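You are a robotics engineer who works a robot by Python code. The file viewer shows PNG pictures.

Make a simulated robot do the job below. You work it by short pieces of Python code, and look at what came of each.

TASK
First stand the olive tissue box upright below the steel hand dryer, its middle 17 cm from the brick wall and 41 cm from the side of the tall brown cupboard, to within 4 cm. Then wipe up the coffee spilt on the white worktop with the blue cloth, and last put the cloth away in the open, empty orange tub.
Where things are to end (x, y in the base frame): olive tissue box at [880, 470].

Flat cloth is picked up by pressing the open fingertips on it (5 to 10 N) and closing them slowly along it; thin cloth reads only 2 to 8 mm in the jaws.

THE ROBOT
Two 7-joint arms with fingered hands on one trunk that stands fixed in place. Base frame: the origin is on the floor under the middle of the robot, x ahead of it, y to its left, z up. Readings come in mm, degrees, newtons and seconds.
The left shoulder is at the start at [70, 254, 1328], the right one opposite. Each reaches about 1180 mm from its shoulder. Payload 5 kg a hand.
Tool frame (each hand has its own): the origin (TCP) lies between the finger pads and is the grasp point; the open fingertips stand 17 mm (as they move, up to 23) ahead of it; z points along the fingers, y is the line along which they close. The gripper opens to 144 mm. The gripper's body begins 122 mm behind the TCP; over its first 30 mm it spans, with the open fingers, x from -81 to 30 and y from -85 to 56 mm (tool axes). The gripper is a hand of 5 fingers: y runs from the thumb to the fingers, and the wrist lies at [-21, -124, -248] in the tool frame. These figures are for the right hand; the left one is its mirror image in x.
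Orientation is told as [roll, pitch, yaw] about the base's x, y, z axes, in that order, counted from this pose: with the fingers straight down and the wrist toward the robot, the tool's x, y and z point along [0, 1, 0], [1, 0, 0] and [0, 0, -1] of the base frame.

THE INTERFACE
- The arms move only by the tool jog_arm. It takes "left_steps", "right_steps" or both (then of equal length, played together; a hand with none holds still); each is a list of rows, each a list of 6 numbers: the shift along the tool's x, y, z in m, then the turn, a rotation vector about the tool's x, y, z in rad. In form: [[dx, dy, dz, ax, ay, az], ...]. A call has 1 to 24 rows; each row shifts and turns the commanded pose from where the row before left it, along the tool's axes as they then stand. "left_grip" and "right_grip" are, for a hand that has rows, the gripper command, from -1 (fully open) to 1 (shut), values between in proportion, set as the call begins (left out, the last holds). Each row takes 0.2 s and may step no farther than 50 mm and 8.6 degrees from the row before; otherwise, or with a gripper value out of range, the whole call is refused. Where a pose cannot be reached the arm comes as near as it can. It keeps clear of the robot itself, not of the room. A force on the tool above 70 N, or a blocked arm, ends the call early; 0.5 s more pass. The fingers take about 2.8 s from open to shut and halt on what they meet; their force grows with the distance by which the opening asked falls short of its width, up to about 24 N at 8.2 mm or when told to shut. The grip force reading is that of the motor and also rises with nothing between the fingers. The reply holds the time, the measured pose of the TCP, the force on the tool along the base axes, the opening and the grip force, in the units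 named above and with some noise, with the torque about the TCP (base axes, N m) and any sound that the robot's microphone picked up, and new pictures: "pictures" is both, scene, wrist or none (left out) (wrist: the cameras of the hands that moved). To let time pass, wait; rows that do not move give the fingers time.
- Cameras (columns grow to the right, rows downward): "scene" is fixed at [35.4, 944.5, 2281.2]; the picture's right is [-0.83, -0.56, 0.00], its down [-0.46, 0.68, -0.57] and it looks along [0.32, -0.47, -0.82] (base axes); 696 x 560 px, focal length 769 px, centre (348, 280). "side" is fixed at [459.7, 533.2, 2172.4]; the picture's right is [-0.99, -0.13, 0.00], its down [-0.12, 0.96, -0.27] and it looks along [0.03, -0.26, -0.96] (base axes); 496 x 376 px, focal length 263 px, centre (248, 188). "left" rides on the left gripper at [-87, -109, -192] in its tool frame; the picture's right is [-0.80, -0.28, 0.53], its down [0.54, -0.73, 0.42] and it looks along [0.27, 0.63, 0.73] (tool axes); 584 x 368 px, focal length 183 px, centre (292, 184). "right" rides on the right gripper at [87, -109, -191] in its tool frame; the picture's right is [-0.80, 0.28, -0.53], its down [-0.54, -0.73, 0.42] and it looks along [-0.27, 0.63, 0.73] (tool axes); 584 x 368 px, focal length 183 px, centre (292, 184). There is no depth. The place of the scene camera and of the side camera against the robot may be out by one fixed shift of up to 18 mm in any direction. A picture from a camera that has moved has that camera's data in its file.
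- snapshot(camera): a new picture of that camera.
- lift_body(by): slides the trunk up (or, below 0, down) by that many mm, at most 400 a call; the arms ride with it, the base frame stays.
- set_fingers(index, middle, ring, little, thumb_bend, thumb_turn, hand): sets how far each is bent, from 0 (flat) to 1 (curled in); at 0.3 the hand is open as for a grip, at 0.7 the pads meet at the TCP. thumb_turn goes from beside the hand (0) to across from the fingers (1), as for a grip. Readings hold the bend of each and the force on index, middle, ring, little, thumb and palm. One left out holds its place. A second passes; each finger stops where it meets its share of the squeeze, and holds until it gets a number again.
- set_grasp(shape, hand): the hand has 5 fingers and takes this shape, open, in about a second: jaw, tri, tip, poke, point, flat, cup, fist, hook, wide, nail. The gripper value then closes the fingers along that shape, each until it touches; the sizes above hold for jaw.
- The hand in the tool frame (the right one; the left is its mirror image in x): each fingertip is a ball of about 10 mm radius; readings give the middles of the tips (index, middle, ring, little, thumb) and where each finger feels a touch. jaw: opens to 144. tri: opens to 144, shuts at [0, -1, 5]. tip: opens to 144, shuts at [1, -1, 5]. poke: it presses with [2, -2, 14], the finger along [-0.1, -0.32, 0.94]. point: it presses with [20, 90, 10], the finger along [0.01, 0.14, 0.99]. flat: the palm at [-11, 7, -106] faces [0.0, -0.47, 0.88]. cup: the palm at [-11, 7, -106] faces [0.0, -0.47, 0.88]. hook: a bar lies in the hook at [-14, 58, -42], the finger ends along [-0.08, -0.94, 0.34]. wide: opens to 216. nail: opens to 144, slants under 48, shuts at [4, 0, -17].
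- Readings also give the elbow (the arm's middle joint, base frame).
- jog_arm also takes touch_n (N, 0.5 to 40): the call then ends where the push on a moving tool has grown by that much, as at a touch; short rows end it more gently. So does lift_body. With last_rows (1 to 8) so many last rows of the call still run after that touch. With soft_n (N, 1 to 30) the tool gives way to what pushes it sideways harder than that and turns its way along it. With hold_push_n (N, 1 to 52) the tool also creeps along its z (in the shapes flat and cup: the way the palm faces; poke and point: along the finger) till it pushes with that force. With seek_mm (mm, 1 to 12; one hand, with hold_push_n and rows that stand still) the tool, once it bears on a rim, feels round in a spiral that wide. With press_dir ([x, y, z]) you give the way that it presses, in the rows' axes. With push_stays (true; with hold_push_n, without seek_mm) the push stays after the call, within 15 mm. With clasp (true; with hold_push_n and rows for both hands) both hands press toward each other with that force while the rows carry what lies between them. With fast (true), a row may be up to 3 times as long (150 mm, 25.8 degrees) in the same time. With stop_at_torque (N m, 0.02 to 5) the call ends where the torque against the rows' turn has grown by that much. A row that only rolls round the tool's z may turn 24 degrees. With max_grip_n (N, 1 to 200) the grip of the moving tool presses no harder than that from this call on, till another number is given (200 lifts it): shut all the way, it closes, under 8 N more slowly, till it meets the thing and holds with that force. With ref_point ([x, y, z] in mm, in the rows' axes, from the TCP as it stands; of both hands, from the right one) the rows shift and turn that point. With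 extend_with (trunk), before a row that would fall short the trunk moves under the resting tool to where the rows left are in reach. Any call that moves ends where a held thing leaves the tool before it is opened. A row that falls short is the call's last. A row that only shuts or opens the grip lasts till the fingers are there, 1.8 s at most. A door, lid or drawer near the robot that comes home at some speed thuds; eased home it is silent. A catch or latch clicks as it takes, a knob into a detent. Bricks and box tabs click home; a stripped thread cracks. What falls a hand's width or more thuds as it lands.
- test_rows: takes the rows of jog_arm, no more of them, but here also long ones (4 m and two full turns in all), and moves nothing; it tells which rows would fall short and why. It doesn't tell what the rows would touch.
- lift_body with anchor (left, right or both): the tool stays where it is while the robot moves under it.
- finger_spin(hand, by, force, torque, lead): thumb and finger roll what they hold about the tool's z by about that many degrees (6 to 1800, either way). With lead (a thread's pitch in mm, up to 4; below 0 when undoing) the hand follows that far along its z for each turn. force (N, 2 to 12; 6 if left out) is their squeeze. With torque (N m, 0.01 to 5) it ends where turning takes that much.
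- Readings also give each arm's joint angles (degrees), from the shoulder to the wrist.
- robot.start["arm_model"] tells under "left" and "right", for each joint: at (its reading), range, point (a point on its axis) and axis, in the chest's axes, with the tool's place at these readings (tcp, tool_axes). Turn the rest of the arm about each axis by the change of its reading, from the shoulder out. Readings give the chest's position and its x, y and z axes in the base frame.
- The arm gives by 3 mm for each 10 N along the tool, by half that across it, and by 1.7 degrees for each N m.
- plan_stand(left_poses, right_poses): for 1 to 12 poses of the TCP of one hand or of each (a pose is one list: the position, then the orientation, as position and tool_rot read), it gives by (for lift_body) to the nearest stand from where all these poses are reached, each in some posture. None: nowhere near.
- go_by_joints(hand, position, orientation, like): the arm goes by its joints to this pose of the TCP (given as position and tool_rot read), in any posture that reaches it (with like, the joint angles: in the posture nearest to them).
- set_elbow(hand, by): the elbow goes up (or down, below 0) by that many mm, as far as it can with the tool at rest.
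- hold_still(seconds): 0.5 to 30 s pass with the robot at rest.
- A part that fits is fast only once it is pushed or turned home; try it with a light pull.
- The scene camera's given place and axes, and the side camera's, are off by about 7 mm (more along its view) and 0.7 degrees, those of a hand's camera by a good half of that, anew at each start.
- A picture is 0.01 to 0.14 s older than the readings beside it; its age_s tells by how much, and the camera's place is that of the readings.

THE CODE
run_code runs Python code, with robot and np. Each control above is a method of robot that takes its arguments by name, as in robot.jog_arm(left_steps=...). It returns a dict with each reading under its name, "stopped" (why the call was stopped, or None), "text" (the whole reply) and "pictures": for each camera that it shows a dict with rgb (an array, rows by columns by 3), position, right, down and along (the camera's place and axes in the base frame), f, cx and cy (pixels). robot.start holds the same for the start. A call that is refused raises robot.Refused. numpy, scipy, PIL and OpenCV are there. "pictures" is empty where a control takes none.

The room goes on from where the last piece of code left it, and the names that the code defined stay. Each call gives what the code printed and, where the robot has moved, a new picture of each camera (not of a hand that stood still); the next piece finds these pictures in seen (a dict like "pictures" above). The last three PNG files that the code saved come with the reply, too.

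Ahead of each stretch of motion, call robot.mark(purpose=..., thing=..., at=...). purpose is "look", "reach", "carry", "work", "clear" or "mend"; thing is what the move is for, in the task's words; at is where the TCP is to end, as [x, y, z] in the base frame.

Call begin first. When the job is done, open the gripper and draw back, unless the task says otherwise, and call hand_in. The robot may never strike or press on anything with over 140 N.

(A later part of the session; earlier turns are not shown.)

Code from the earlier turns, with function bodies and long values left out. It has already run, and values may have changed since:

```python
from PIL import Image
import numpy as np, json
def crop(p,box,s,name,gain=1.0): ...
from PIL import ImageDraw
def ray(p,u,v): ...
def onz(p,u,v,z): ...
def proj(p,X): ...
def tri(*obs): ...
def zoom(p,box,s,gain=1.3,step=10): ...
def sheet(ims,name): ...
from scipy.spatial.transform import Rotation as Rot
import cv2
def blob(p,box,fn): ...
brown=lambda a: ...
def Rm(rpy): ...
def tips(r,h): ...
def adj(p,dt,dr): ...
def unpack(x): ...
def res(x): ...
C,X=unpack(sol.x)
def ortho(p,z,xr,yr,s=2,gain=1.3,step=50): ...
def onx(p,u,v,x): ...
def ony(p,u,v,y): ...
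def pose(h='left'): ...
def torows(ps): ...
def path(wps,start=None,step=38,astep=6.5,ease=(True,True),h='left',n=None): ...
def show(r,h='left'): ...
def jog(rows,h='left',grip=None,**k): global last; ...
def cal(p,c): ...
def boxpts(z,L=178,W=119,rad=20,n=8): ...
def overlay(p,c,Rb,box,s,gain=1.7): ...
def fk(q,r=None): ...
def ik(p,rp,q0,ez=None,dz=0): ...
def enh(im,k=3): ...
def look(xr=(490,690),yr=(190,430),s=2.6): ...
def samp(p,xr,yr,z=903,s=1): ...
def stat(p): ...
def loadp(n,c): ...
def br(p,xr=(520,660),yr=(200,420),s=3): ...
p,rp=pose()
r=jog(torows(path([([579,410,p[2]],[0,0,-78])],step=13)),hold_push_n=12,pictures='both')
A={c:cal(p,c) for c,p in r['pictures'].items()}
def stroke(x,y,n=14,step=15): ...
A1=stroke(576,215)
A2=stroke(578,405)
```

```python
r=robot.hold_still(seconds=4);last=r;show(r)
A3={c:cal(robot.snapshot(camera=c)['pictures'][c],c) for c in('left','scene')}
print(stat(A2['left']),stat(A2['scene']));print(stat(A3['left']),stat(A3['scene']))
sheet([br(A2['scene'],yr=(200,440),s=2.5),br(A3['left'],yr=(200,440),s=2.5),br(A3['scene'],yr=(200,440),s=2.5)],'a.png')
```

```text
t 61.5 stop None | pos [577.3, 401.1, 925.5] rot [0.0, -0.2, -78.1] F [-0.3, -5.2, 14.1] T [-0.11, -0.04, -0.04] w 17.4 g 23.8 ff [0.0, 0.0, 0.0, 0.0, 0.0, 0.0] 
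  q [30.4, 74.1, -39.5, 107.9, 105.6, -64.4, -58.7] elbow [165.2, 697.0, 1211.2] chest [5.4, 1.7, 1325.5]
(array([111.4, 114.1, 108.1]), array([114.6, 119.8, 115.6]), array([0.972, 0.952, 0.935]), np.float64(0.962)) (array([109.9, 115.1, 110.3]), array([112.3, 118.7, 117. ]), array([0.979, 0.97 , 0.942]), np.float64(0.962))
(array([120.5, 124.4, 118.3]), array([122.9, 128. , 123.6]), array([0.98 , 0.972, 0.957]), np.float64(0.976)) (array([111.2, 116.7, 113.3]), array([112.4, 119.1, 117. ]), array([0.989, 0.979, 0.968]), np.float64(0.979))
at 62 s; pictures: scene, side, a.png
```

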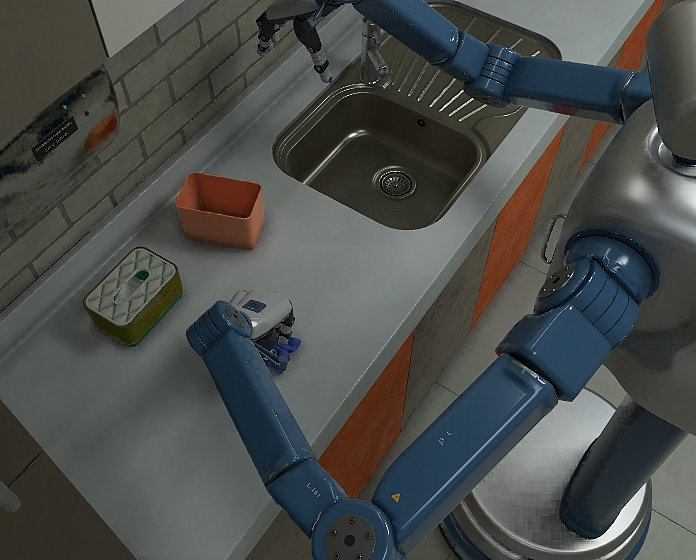

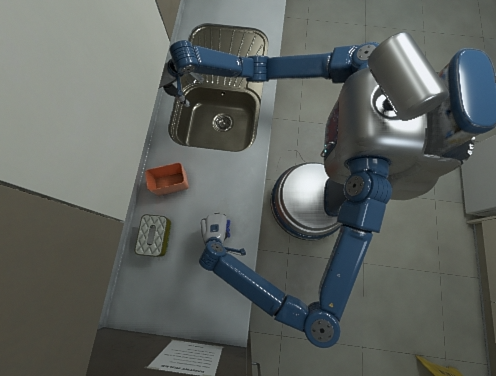

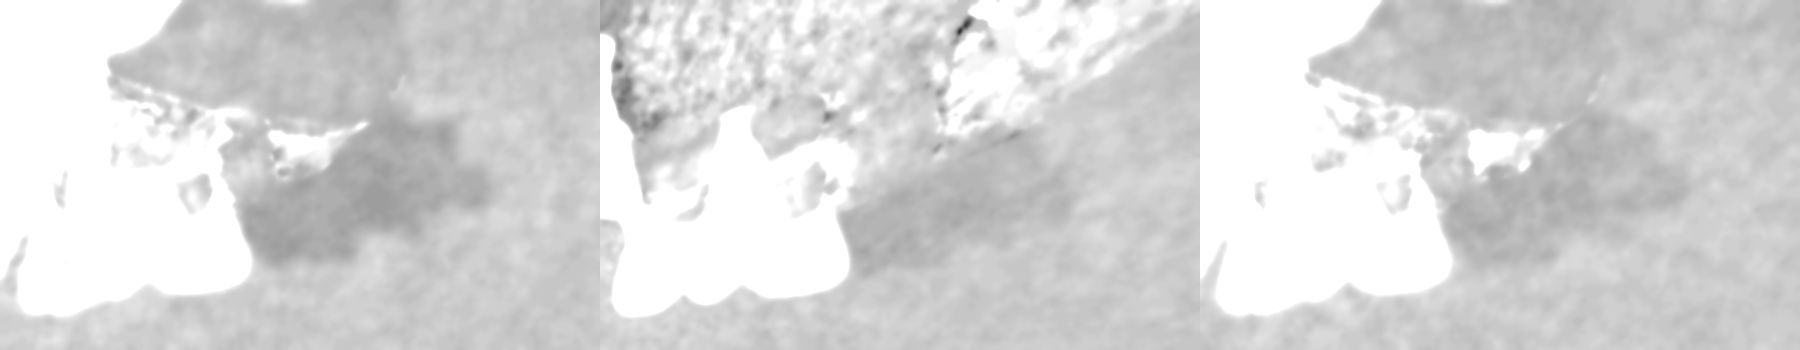

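```python
yawT=-68.4;ux=np.array([np.cos(np.radians(21.6)),np.sin(np.radians(21.6)),0]);uy=np.array([ux[1],-ux[0],0])
tubc=np.array([860.,208,0]);tgt=tubc-18*ux
robot.mark(purpose='carry',thing='blue cloth',at=[round(tgt[0]),round(tgt[1]),995])
ps=path([([582,396,975],[0,0,-77]),([670,320,1072],[0,0,-74]),([800,228,1092],[0,0,-70]),([tgt[0],tgt[1],1072],[0,0,yawT])],step=38)
print(len(ps),[p.round().tolist() for p,_ in ps],robot.test_rows(left_steps=torows(ps))['text'])
r=jog(torows(ps))
rp_=robot.snapshot(camera='right')['pictures']['right']
zoom(rp_,(0,0,200,260),4,1.5,step=20).save('a.png')
```

```text
15 [[577.0, 401.0, 926.0], [578.0, 401.0, 940.0], [581.0, 398.0, 966.0], [590.0, 388.0, 999.0], [608.0, 372.0, 1026.0], [630.0, 354.0, 1048.0], [654.0, 333.0, 1065.0], [680.0, 312.0, 1075.0], [709.0, 291.0, 1082.0], [737.0, 270.0, 1087.0], [767.0, 250.0, 1090.0], [797.0, 230.0, 1092.0], [820.0, 215.0, 1086.0], [835.0, 206.0, 1077.0], [843.0, 201.0, 1072.0]] every row is in reach
left fingertips at the last pose, as now bent (base frame): [[843.0, 182.0, 1057.0], [866.0, 193.0, 1056.0], [885.0, 207.0, 1062.0], [906.0, 213.0, 1079.0], [838.0, 219.0, 1061.0]]
t 64.9 stop None | pos [844.1, 205.9, 1063.8] rot [-0.5, 0.5, -68.4] F [-0.3, -0.4, 0.0] T [0.03, -0.03, -0.09] w 16.2 g 23.9 ff [0.1, 0.0, 0.0, 0.1, 0.0, 0.0] 
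  q [65.3, 35.2, -47.5, 77.5, 85.0, -81.3, -36.1] elbow [441.1, 503.7, 1180.7] chest [8.0, 1.3, 1325.9]
at 65 s; pictures: scene, left, side, a.png
```

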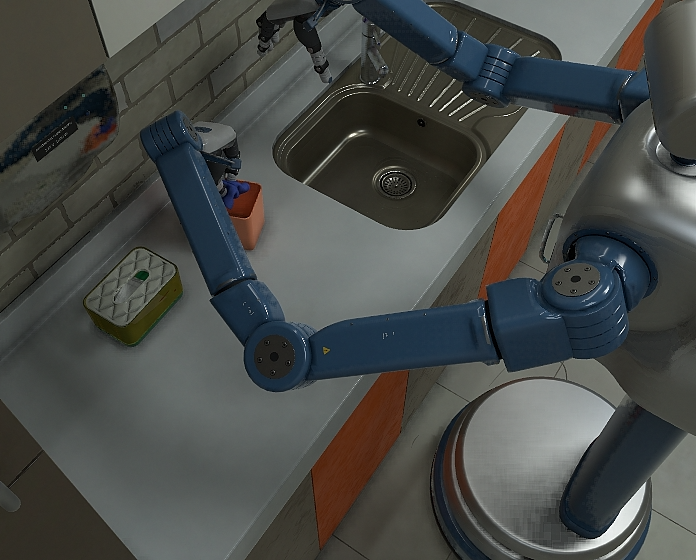

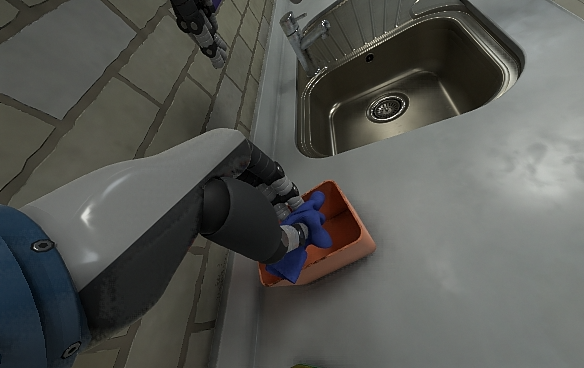

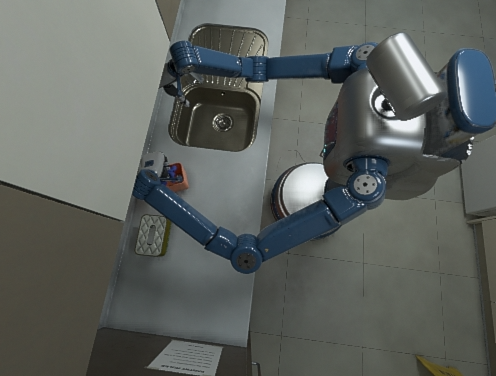

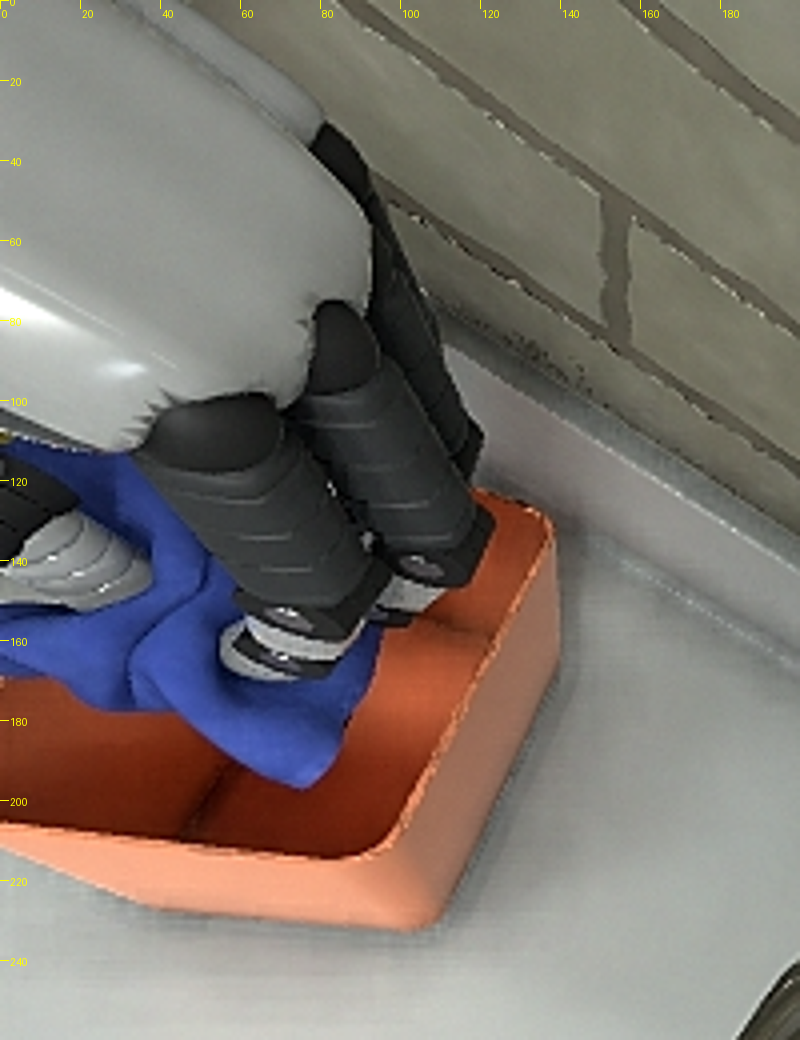

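```python
Q={c:cal(p,c) for c,p in seen.items()};Q['right']=cal(rp_,'right')
def rimov(p,box,s):
    im=zoom(p,box,s,1.6);D=ImageDraw.Draw(im)
    Rb=Rot.from_euler('z',21.6-90,degrees=True).as_matrix()
    D.line([tuple((proj(p,np.array([860,208,1025.5])+Rb@q)-box[:2])*s) for q in boxpts(0,165,101,12)],fill='lime');return im
sheet([rimov(Q['left'],(245,165,390,300),6),rimov(Q['scene'],(195,150,280,235),9)],'a.png')
sheet([enh(ortho(Q[c],903,(490,690),(160,460),2,1.0),2) for c in('scene','side','left')],'b.png')
tp,tr_=pose()
def rel(X): return np.round([(X-tubc)@ux,(X-tubc)@uy,X[2]])
for nm,uv in dict(a=(319,191),b=(332,244),c=(295,283),d=(266,267)).items():
    print(nm,[rel(onz(Q['left'],*uv,z)).tolist() for z in(1040,1055,1070)])
X_,e=tri((Q['left'],321,193),(Q['right'],77,196));print(rel(X_),e)
print('tcp',rel(tp),[rel(t).tolist() for t in tips(last,'left')])
```

```text
code27:3: RuntimeWarning: divide by zero encountered in divide
  a=np.array(im).astype(float);m=np.median(a.reshape(-1,3),0);a=a/m*150;g=a.mean(2,keepdims=True)
code27:3: RuntimeWarning: invalid value encountered in divide
  a=np.array(im).astype(float);m=np.median(a.reshape(-1,3),0);a=a/m*150;g=a.mean(2,keepdims=True)
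code27:4: RuntimeWarning: invalid value encountered in subtract
  return Image.fromarray(np.clip(g+(a-g)*k,0,255).astype(np.uint8))
code27:4: RuntimeWarning: invalid value encountered in cast
  return Image.fromarray(np.clip(g+(a-g)*k,0,255).astype(np.uint8))
a [[-58.0, 31.0, 1040.0], [-61.0, 21.0, 1055.0], [-64.0, 11.0, 1070.0]]
b [[-43.0, -42.0, 1040.0], [-47.0, -47.0, 1055.0], [-51.0, -52.0, 1070.0]]
c [[20.0, -62.0, 1040.0], [11.0, -66.0, 1055.0], [3.0, -69.0, 1070.0]]
d [[56.0, -28.0, 1040.0], [46.0, -34.0, 1055.0], [35.0, -39.0, 1070.0]]
[ -60.   28. 1037.] [[0.9, -0.3], [0.6, -0.9]]
tcp [ -16.   -4. 1064.] [[-25.0, 17.0, 1058.0], [-0.0, 16.0, 1056.0], [23.0, 10.0, 1063.0], [47.0, 12.0, 1080.0], [-14.0, -18.0, 1061.0]]
at 65 s; pictures: a.png, b.png
```

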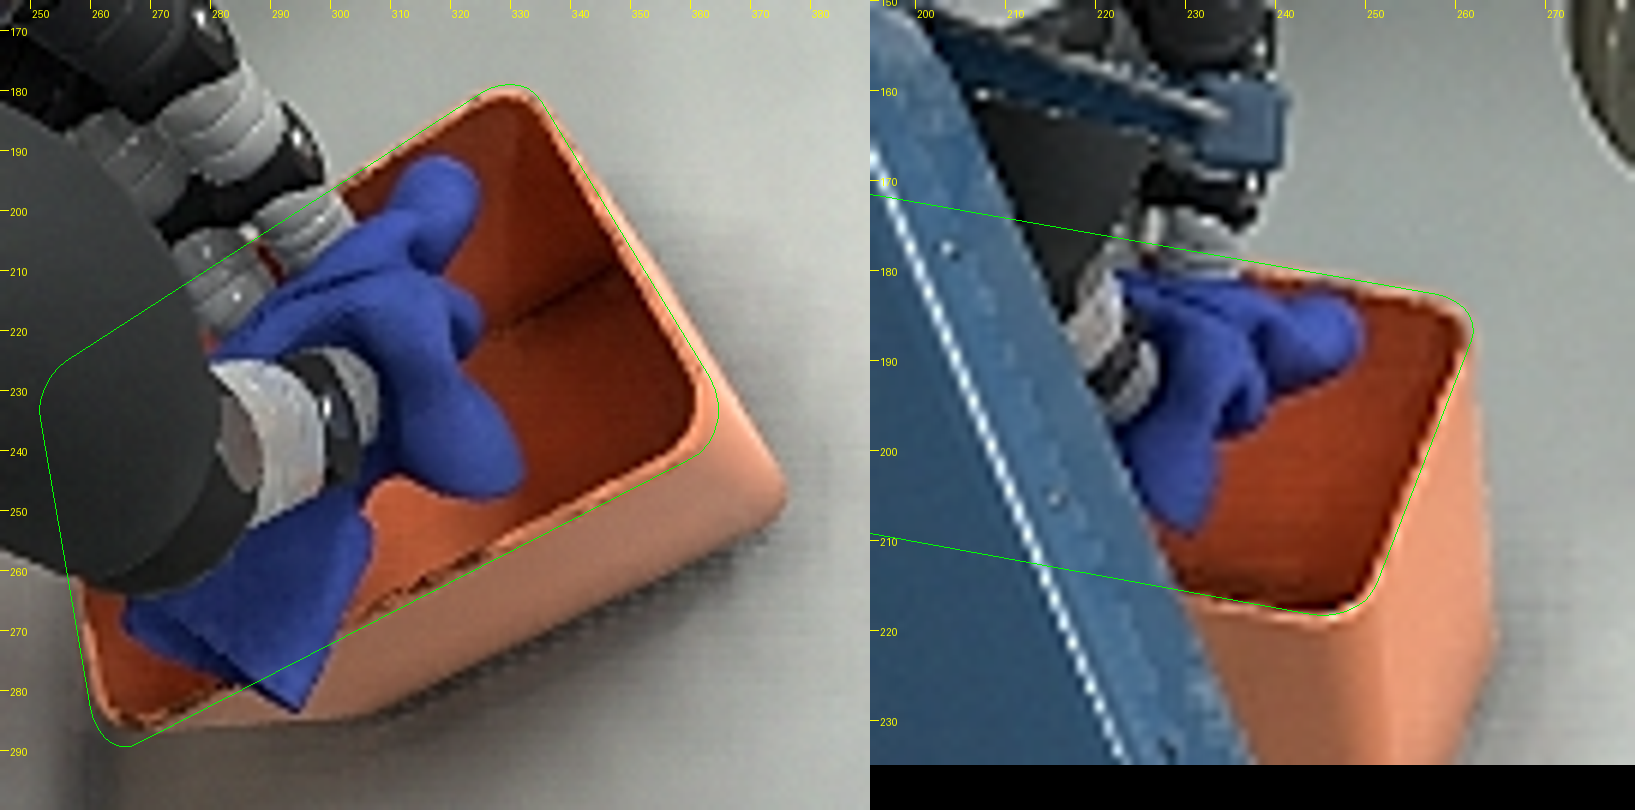

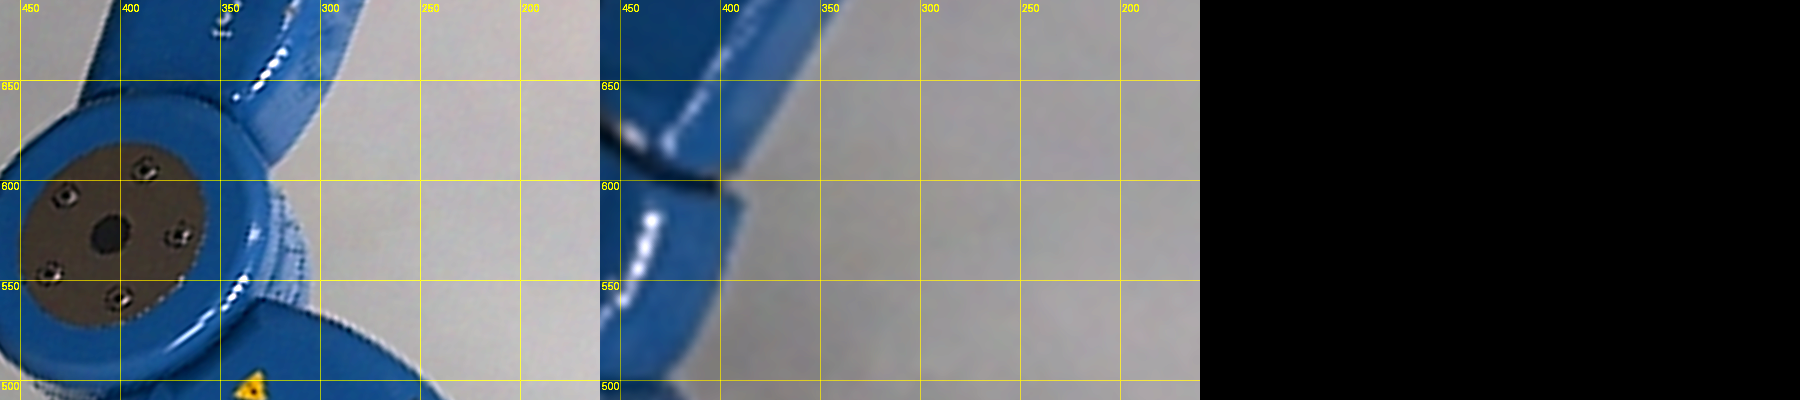

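```python
def mk(p,box,s,pts_):
    im=zoom(p,box,s,1.8);D=ImageDraw.Draw(im)
    for nm,q in pts_.items():
        u=(proj(p,tp+Rm(tr_)@np.array(q,float))-box[:2])*s;D.ellipse([u[0]-3,u[1]-3,u[0]+3,u[1]+3],fill='red');D.text((u[0]+4,u[1]),nm,fill='yellow')
    return im
G={'tip':(-9,21,6),'dip':(-9,36,-13),'pip':(-9,48,-40),'mcp':(-9,35,-85),'mdip':(16,36,-13),'mpip':(16,50,-40),'tt':(0,-14,3),'tip2':(0,-25,-20),'tm':(0,-42,-52)}
sheet([mk(Q['left'],(220,125,340,270),5,G),mk(Q['right'],(0,70,140,205),5,G),mk(Q['scene'],(200,130,260,215),8,G)],'a.png')
```

```text
at 65 s; pictures: a.png
```

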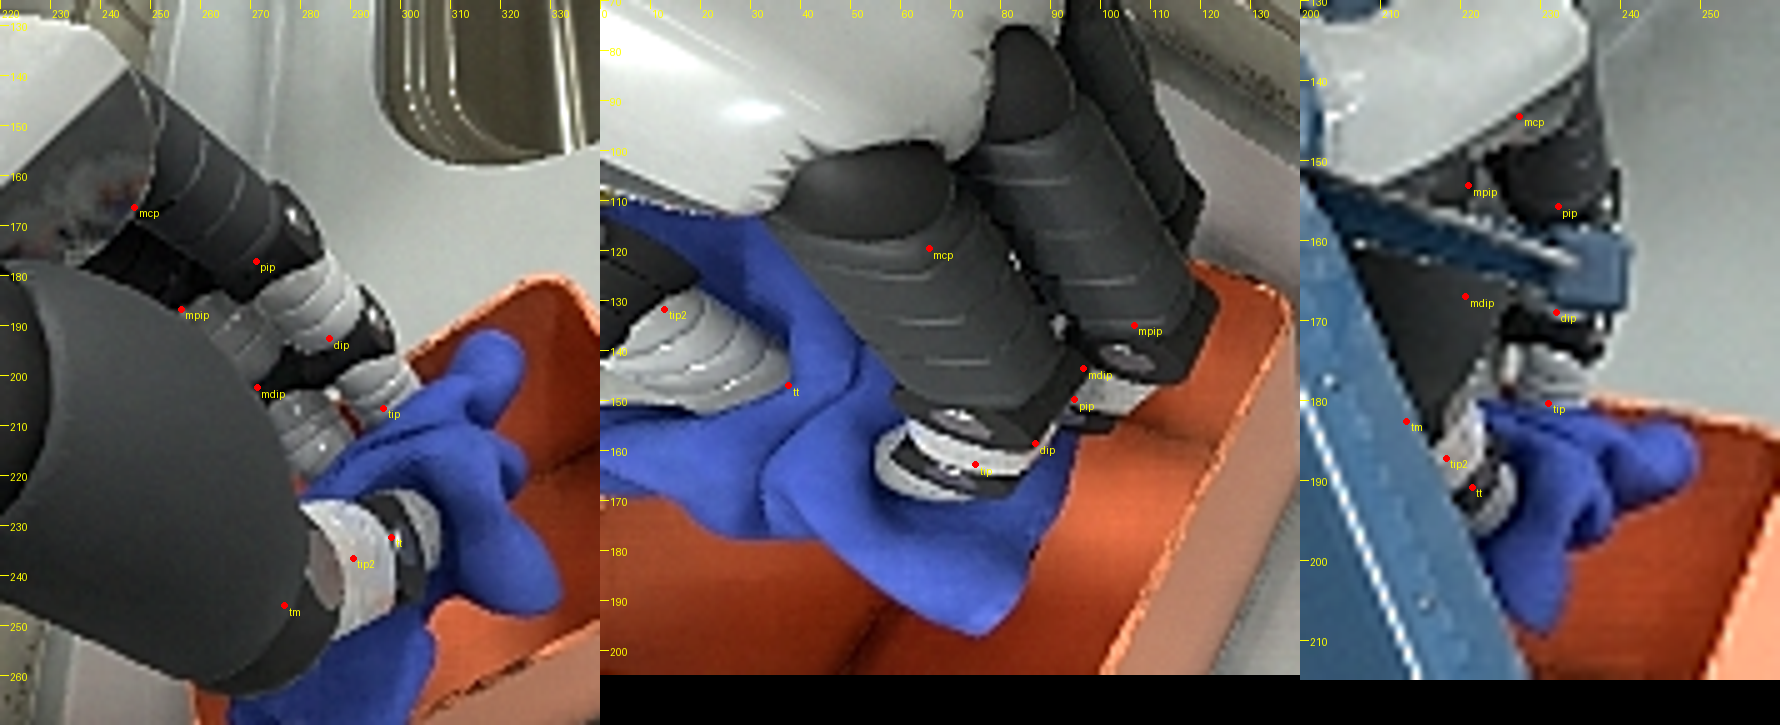

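```python
def T(al,ac,z): return tubc+al*ux+ac*uy+[0,0,z]
robot.mark(purpose='carry',thing='blue cloth',at=T(-17,-4,1001).round().tolist())
ps=path([(T(-17,10,1048),[0,0,yawT]),(T(-17,10,1030),[0,0,yawT]),(T(-17,-4,1001),[0,0,yawT])],step=7)
r=jog(torows(ps),touch_n=3.5)
print(rel(pose()[0]))
rp_=robot.snapshot(camera='right')['pictures']['right']
sheet([zoom(rp_,(0,70,160,250),4,1.6,step=20),zoom(r['pictures']['left'] if r['pictures'] else robot.snapshot(camera='left')['pictures']['left'],(220,130,400,310),5,1.6)],'a.png')
```

```text
t 68.7 stop None | pos [843.4, 204.7, 999.7] rot [0.1, 0.1, -68.5] F [0.5, -0.6, -0.6] T [0.02, 0.05, -0.05] w 16.2 g 23.9 ff [0.0, 0.0, 0.0, 0.1, 0.3, 0.1] 
  q [60.6, 35.6, -48.3, 77.7, 83.6, -76.4, -38.8] elbow [425.7, 504.7, 1151.4] chest [9.6, 1.3, 1327.0]
[ -17.   -3. 1000.]
at 69 s; pictures: scene, left, side, a.png
```

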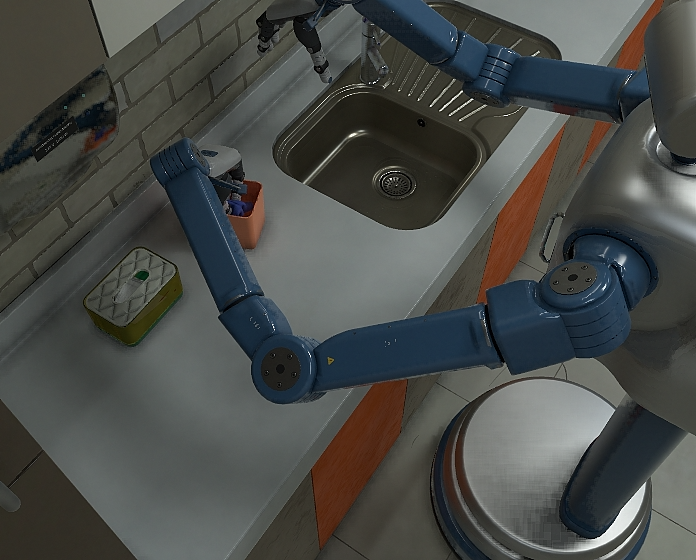

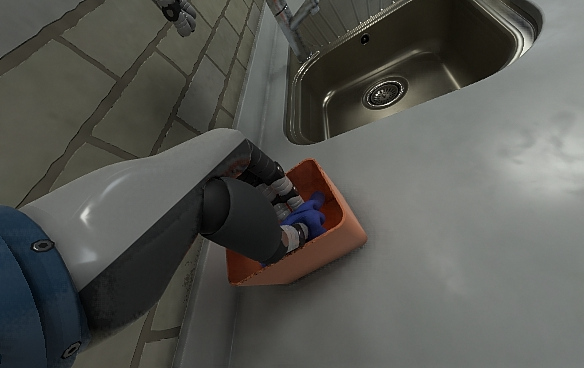

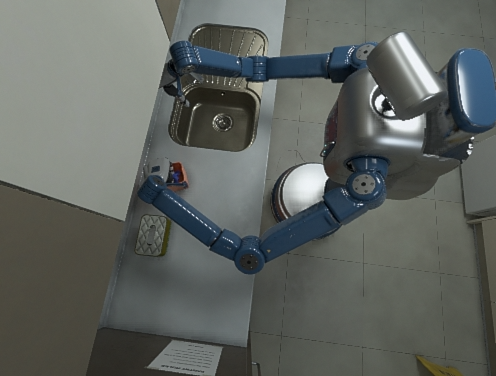

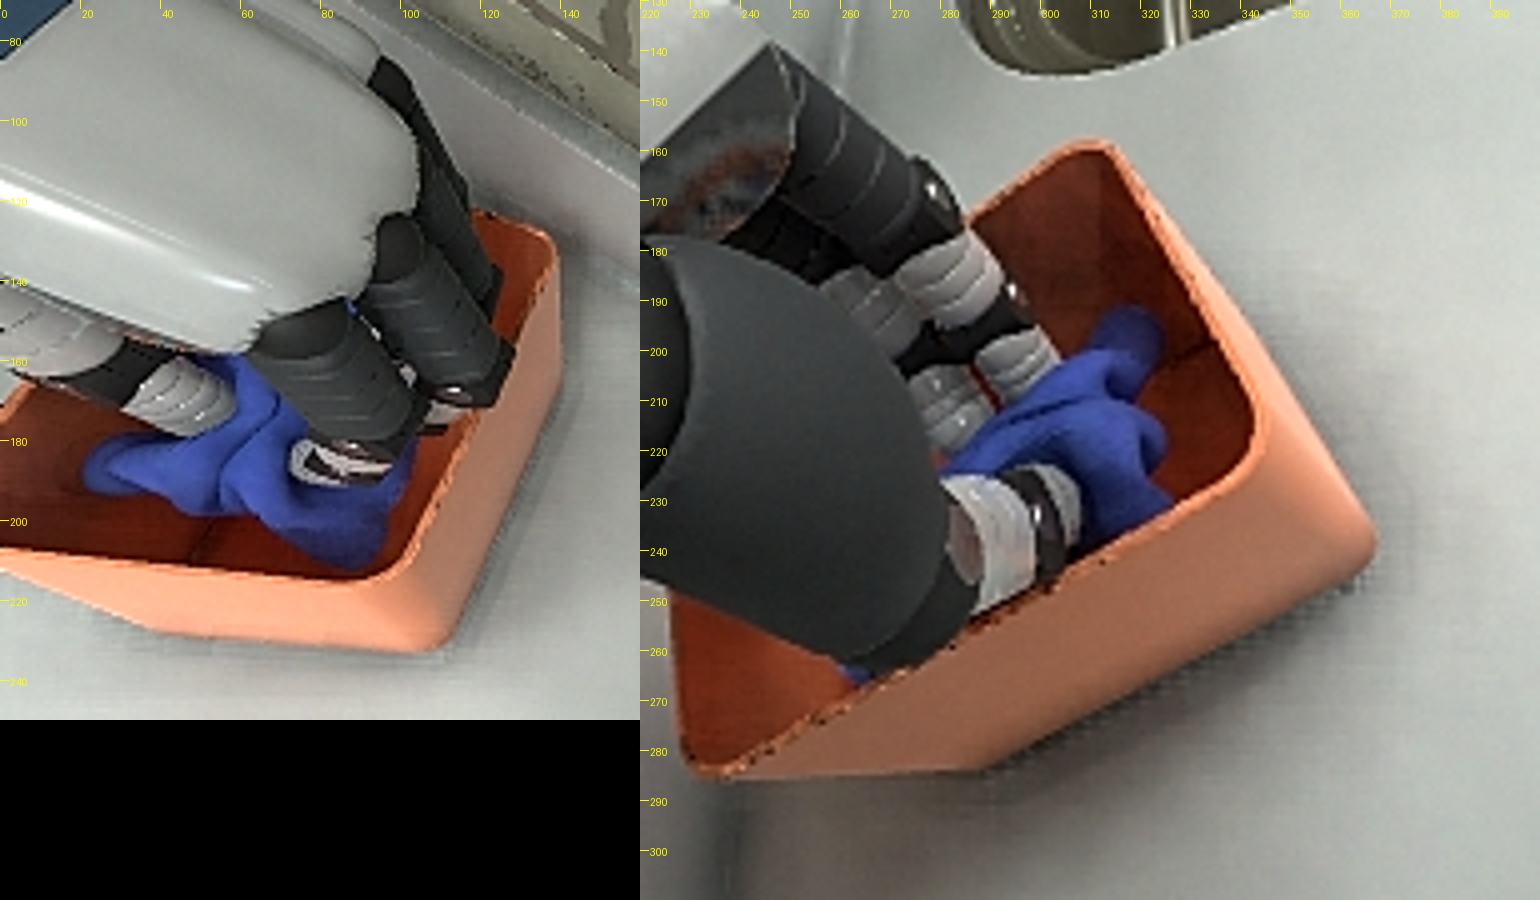

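```python
robot.mark(purpose='clear',thing='blue cloth',at=T(-17,-2,1014).round().tolist())
r=jog([[0,0.0005,-.005,0,0,0],[0,0.0005,-.005,0,0,0],[0,0,-.003,0,0,0],[0]*6,[0]*6],grip=0.36)
rp_=robot.snapshot(camera='right')['pictures']['right']
sheet([zoom(rp_,(0,70,160,250),4,1.6,step=20),zoom(robot.snapshot(camera='left')['pictures']['left'],(220,130,400,310),5,1.6)],'a.png')
```

```text
t 70.6 stop None | pos [845.3, 202.1, 1018.3] rot [0.5, -0.7, -68.1] F [0.5, -1.2, 9.6] T [-0.12, -0.14, 0.09] w 47.6 g 5.4 ff [0.0, 9.8, 0.0, 0.0, 9.8, 0.0] 
  q [61.4, 35.7, -47.7, 78.3, 83.8, -76.8, -38.0] elbow [426.8, 506.7, 1158.8] chest [7.4, 1.4, 1326.8]
at 71 s; pictures: scene, left, side, a.png
```

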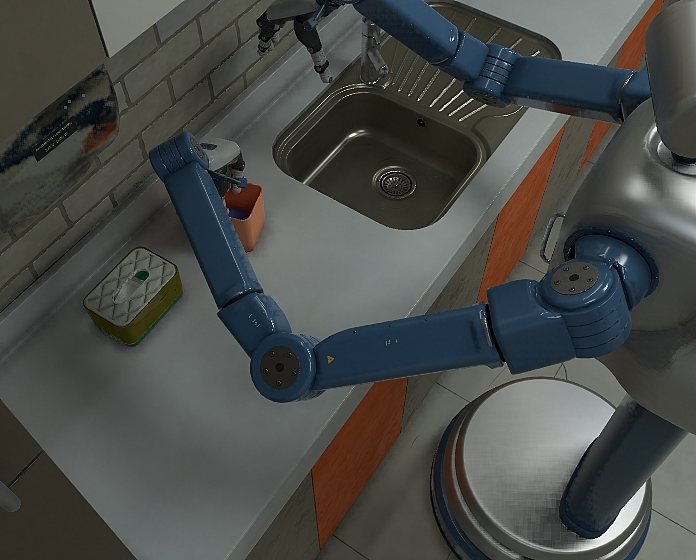

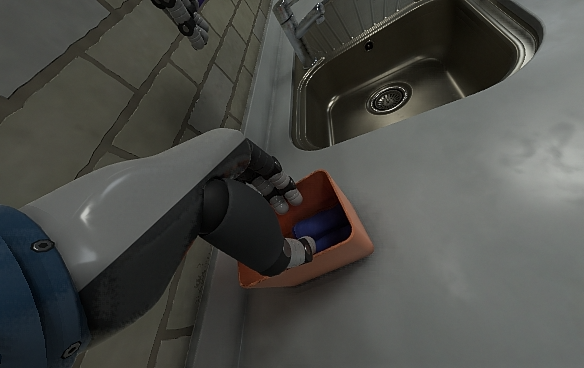

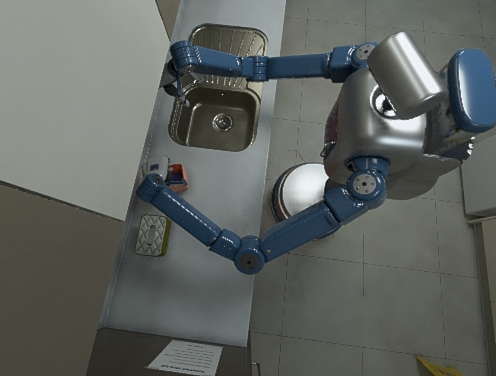

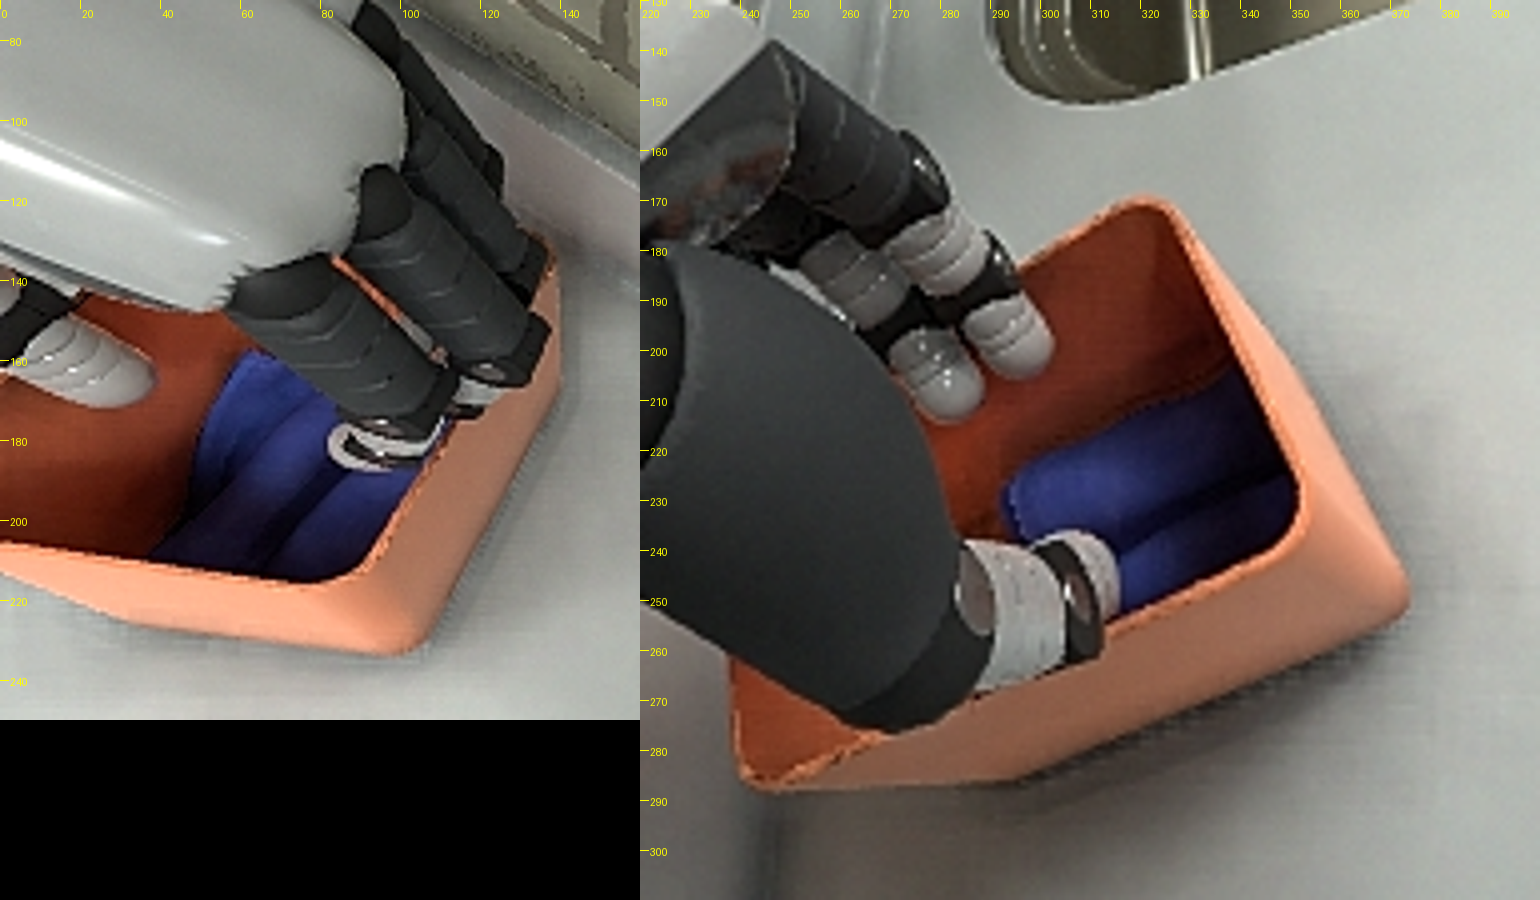

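```python
p,rp=pose()
ps=path([([p[0],p[1],1050],[0,0,yawT]),([p[0]-25,p[1]+10,1085],[0,0,yawT+2])],step=22,ease=(True,False))
robot.mark(purpose='clear',thing='orange tub',at=[round(p[0]-25),round(p[1]+10),1085])
r=jog([[0]*6]*2+torows(ps),grip=0.65,pictures='wrist')
print(r['left_finger forces'])
```

```text
t 71.4 stop stopped in row 1 (left hand): the held thing left the tool; the commanded pose is now the measured one | pos [844.8, 202.8, 1016.5] rot [0.5, -1.2, -68.1] F [0.3, 0.4, -0.3] T [-0.01, 0.04, -0.02] w 28.5 g 23.8 ff [0.1, 0.0, 0.1, 0.1, 0.0, 0.0] 
  q [61.1, 35.9, -47.4, 78.5, 84.1, -76.5, -38.4] elbow [426.9, 507.8, 1156.2] chest [9.2, 2.3, 1327.2]
[0.1, 0.0, 0.1, 0.1, 0.0, 0.0]
at 71 s; pictures: scene, left, side
```

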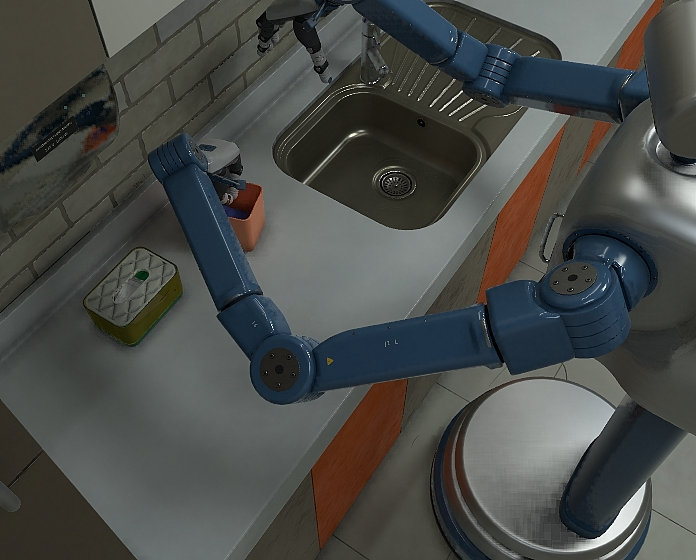

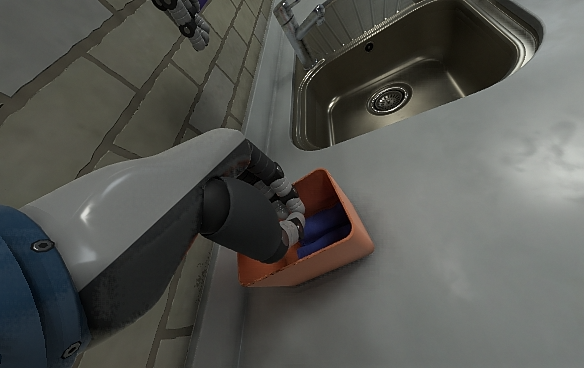

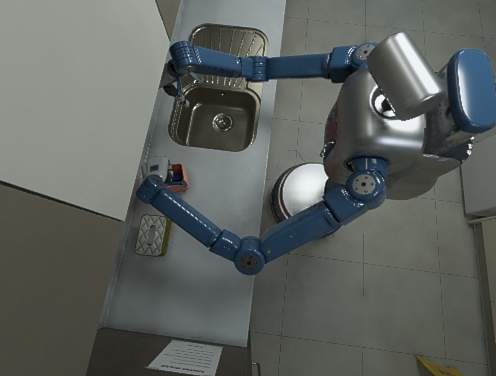

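```python
p,rp=pose()
robot.mark(purpose='clear',thing='orange tub',at=[640,400,1180])
ps=path([([p[0],p[1],1050],[0,0,yawT]),([p[0]-25,p[1]+12,1090],[0,0,yawT+3])],step=26,ease=(True,False))
r=jog(torows(ps))
if not r['stopped']:
    ps=path([([740,285,1145],[0,0,-52]),([640,400,1180],[0,0,-30])],step=38,ease=(False,True))
    print(robot.test_rows(left_steps=torows(ps))['text'])
    r=jog(torows(ps)+[[0]*6]*2,grip=-1)
```

```text
t 72.9 stop None | pos [818.9, 214.3, 1091.7] rot [0.4, 0.2, -65.5] F [-0.2, 0.4, 0.2] T [-0.01, 0.02, -0.02] w 25.0 g 0.0 ff [0.0, 0.0, 0.1, 0.1, 0.1, 0.0] 
  q [64.4, 38.7, -45.8, 84.9, 84.2, -81.5, -29.9] elbow [425.1, 527.4, 1184.1] chest [8.8, 2.5, 1325.1]
every row is in reach
left fingertips at the last pose, as now bent (base frame): [[656.0, 382.0, 1175.0], [668.0, 402.0, 1176.0], [681.0, 423.0, 1181.0], [693.0, 440.0, 1197.0], [620.0, 413.0, 1177.0]]
t 75.4 stop None | pos [641.5, 399.5, 1179.5] rot [-0.5, 0.3, -30.2] F [-0.1, -0.5, -1.6] T [0.0, 0.0, 0.04] w 144.1 g 0.1 ff [0.0, 0.1, 0.1, 0.1, 0.0, 0.0] 
  q [53.4, 73.9, -33.2, 117.0, 86.1, -76.7, 7.8] elbow [207.5, 698.0, 1261.9] chest [7.9, 2.0, 1326.4]
at 75 s; pictures: scene, left, side
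```

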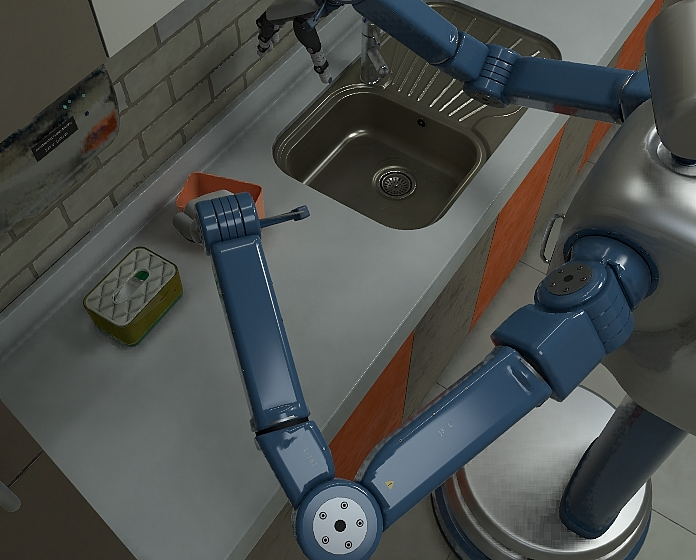

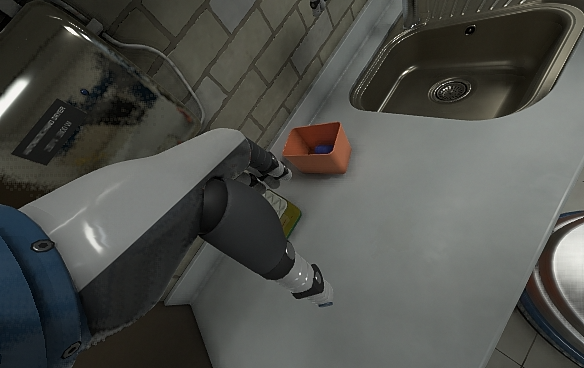

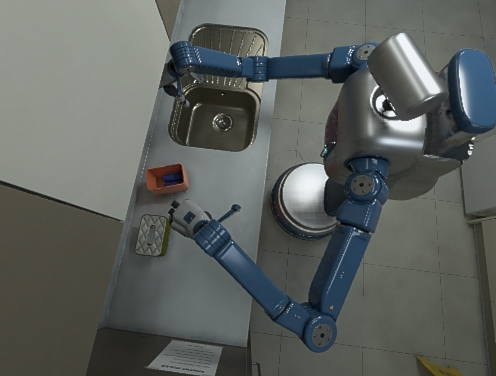

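```python
Q={c:cal(p,c) for c,p in seen.items()}
sheet([ortho(Q['left'],903,(420,760),(100,520),2,1.5),br(Q['left'],(420,760),(100,520),2)],'a.png')
sheet([ortho(Q['scene'],986,(780,980),(350,590),2.5),ortho(Q['side'],1025.5,(740,980),(100,320),2.5),ortho(C['side'],1025.5,(740,980),(100,320),2.5)],'b.png')
print(stat(Q['left']),stat(Q['scene']))
```

```text
(array([119.9, 123.4, 119. ]), array([123.6, 128.2, 124.1]), array([0.97 , 0.963, 0.959]), np.float64(0.989)) (array([110.8, 116.5, 113.1]), array([111.6, 118.7, 116.1]), array([0.993, 0.981, 0.974]), np.float64(0.981))
at 75 s; pictures: a.png, b.png
```

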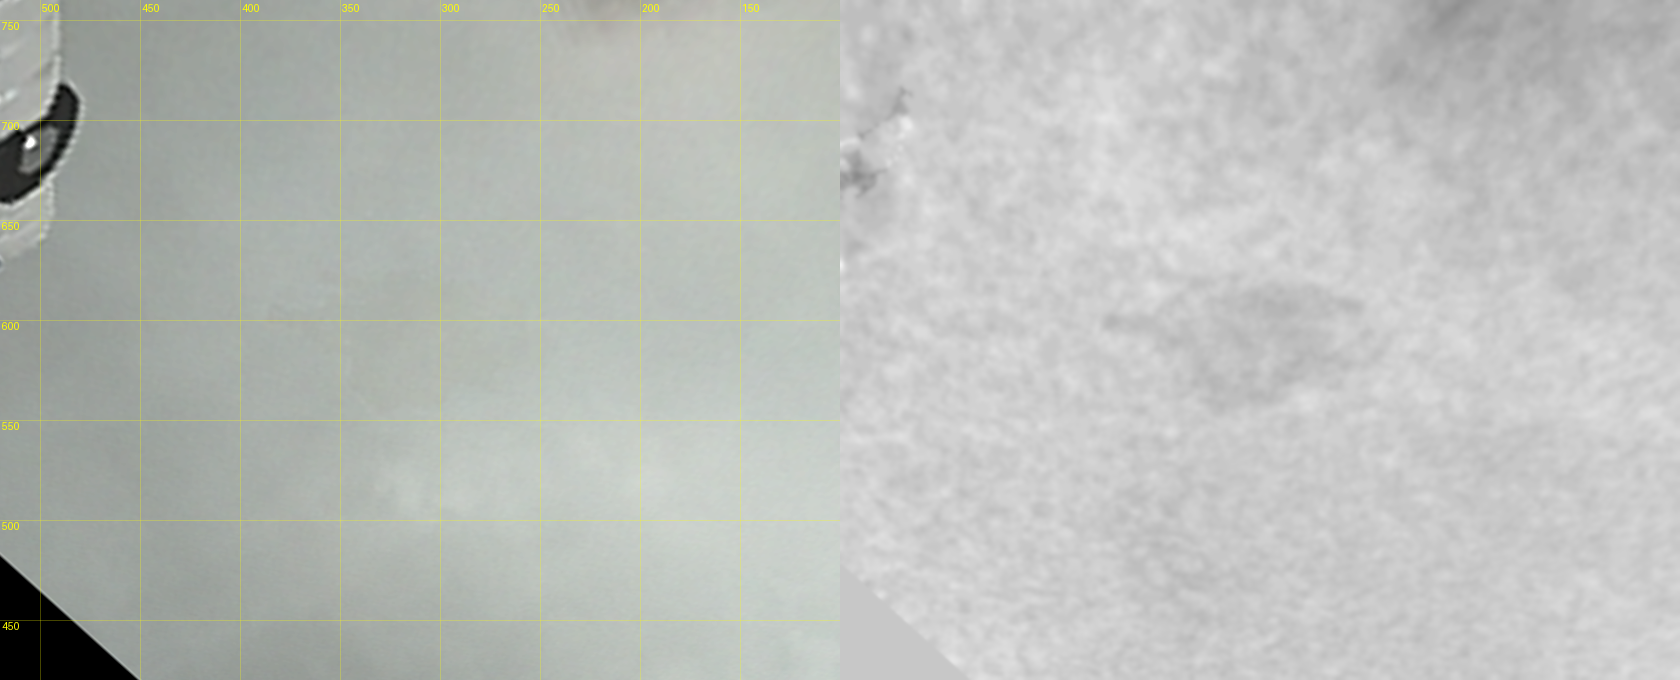

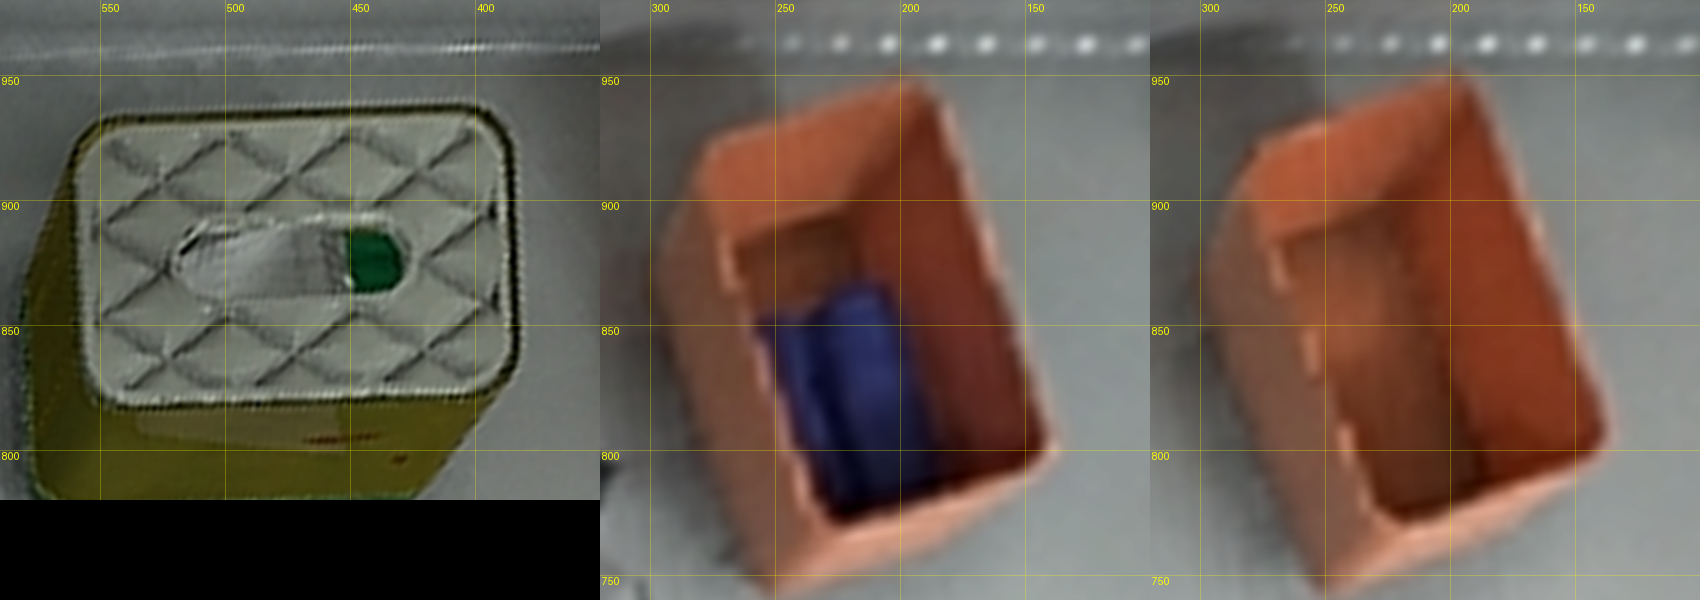

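Request:
hand_in()

```text
Handed in.
```

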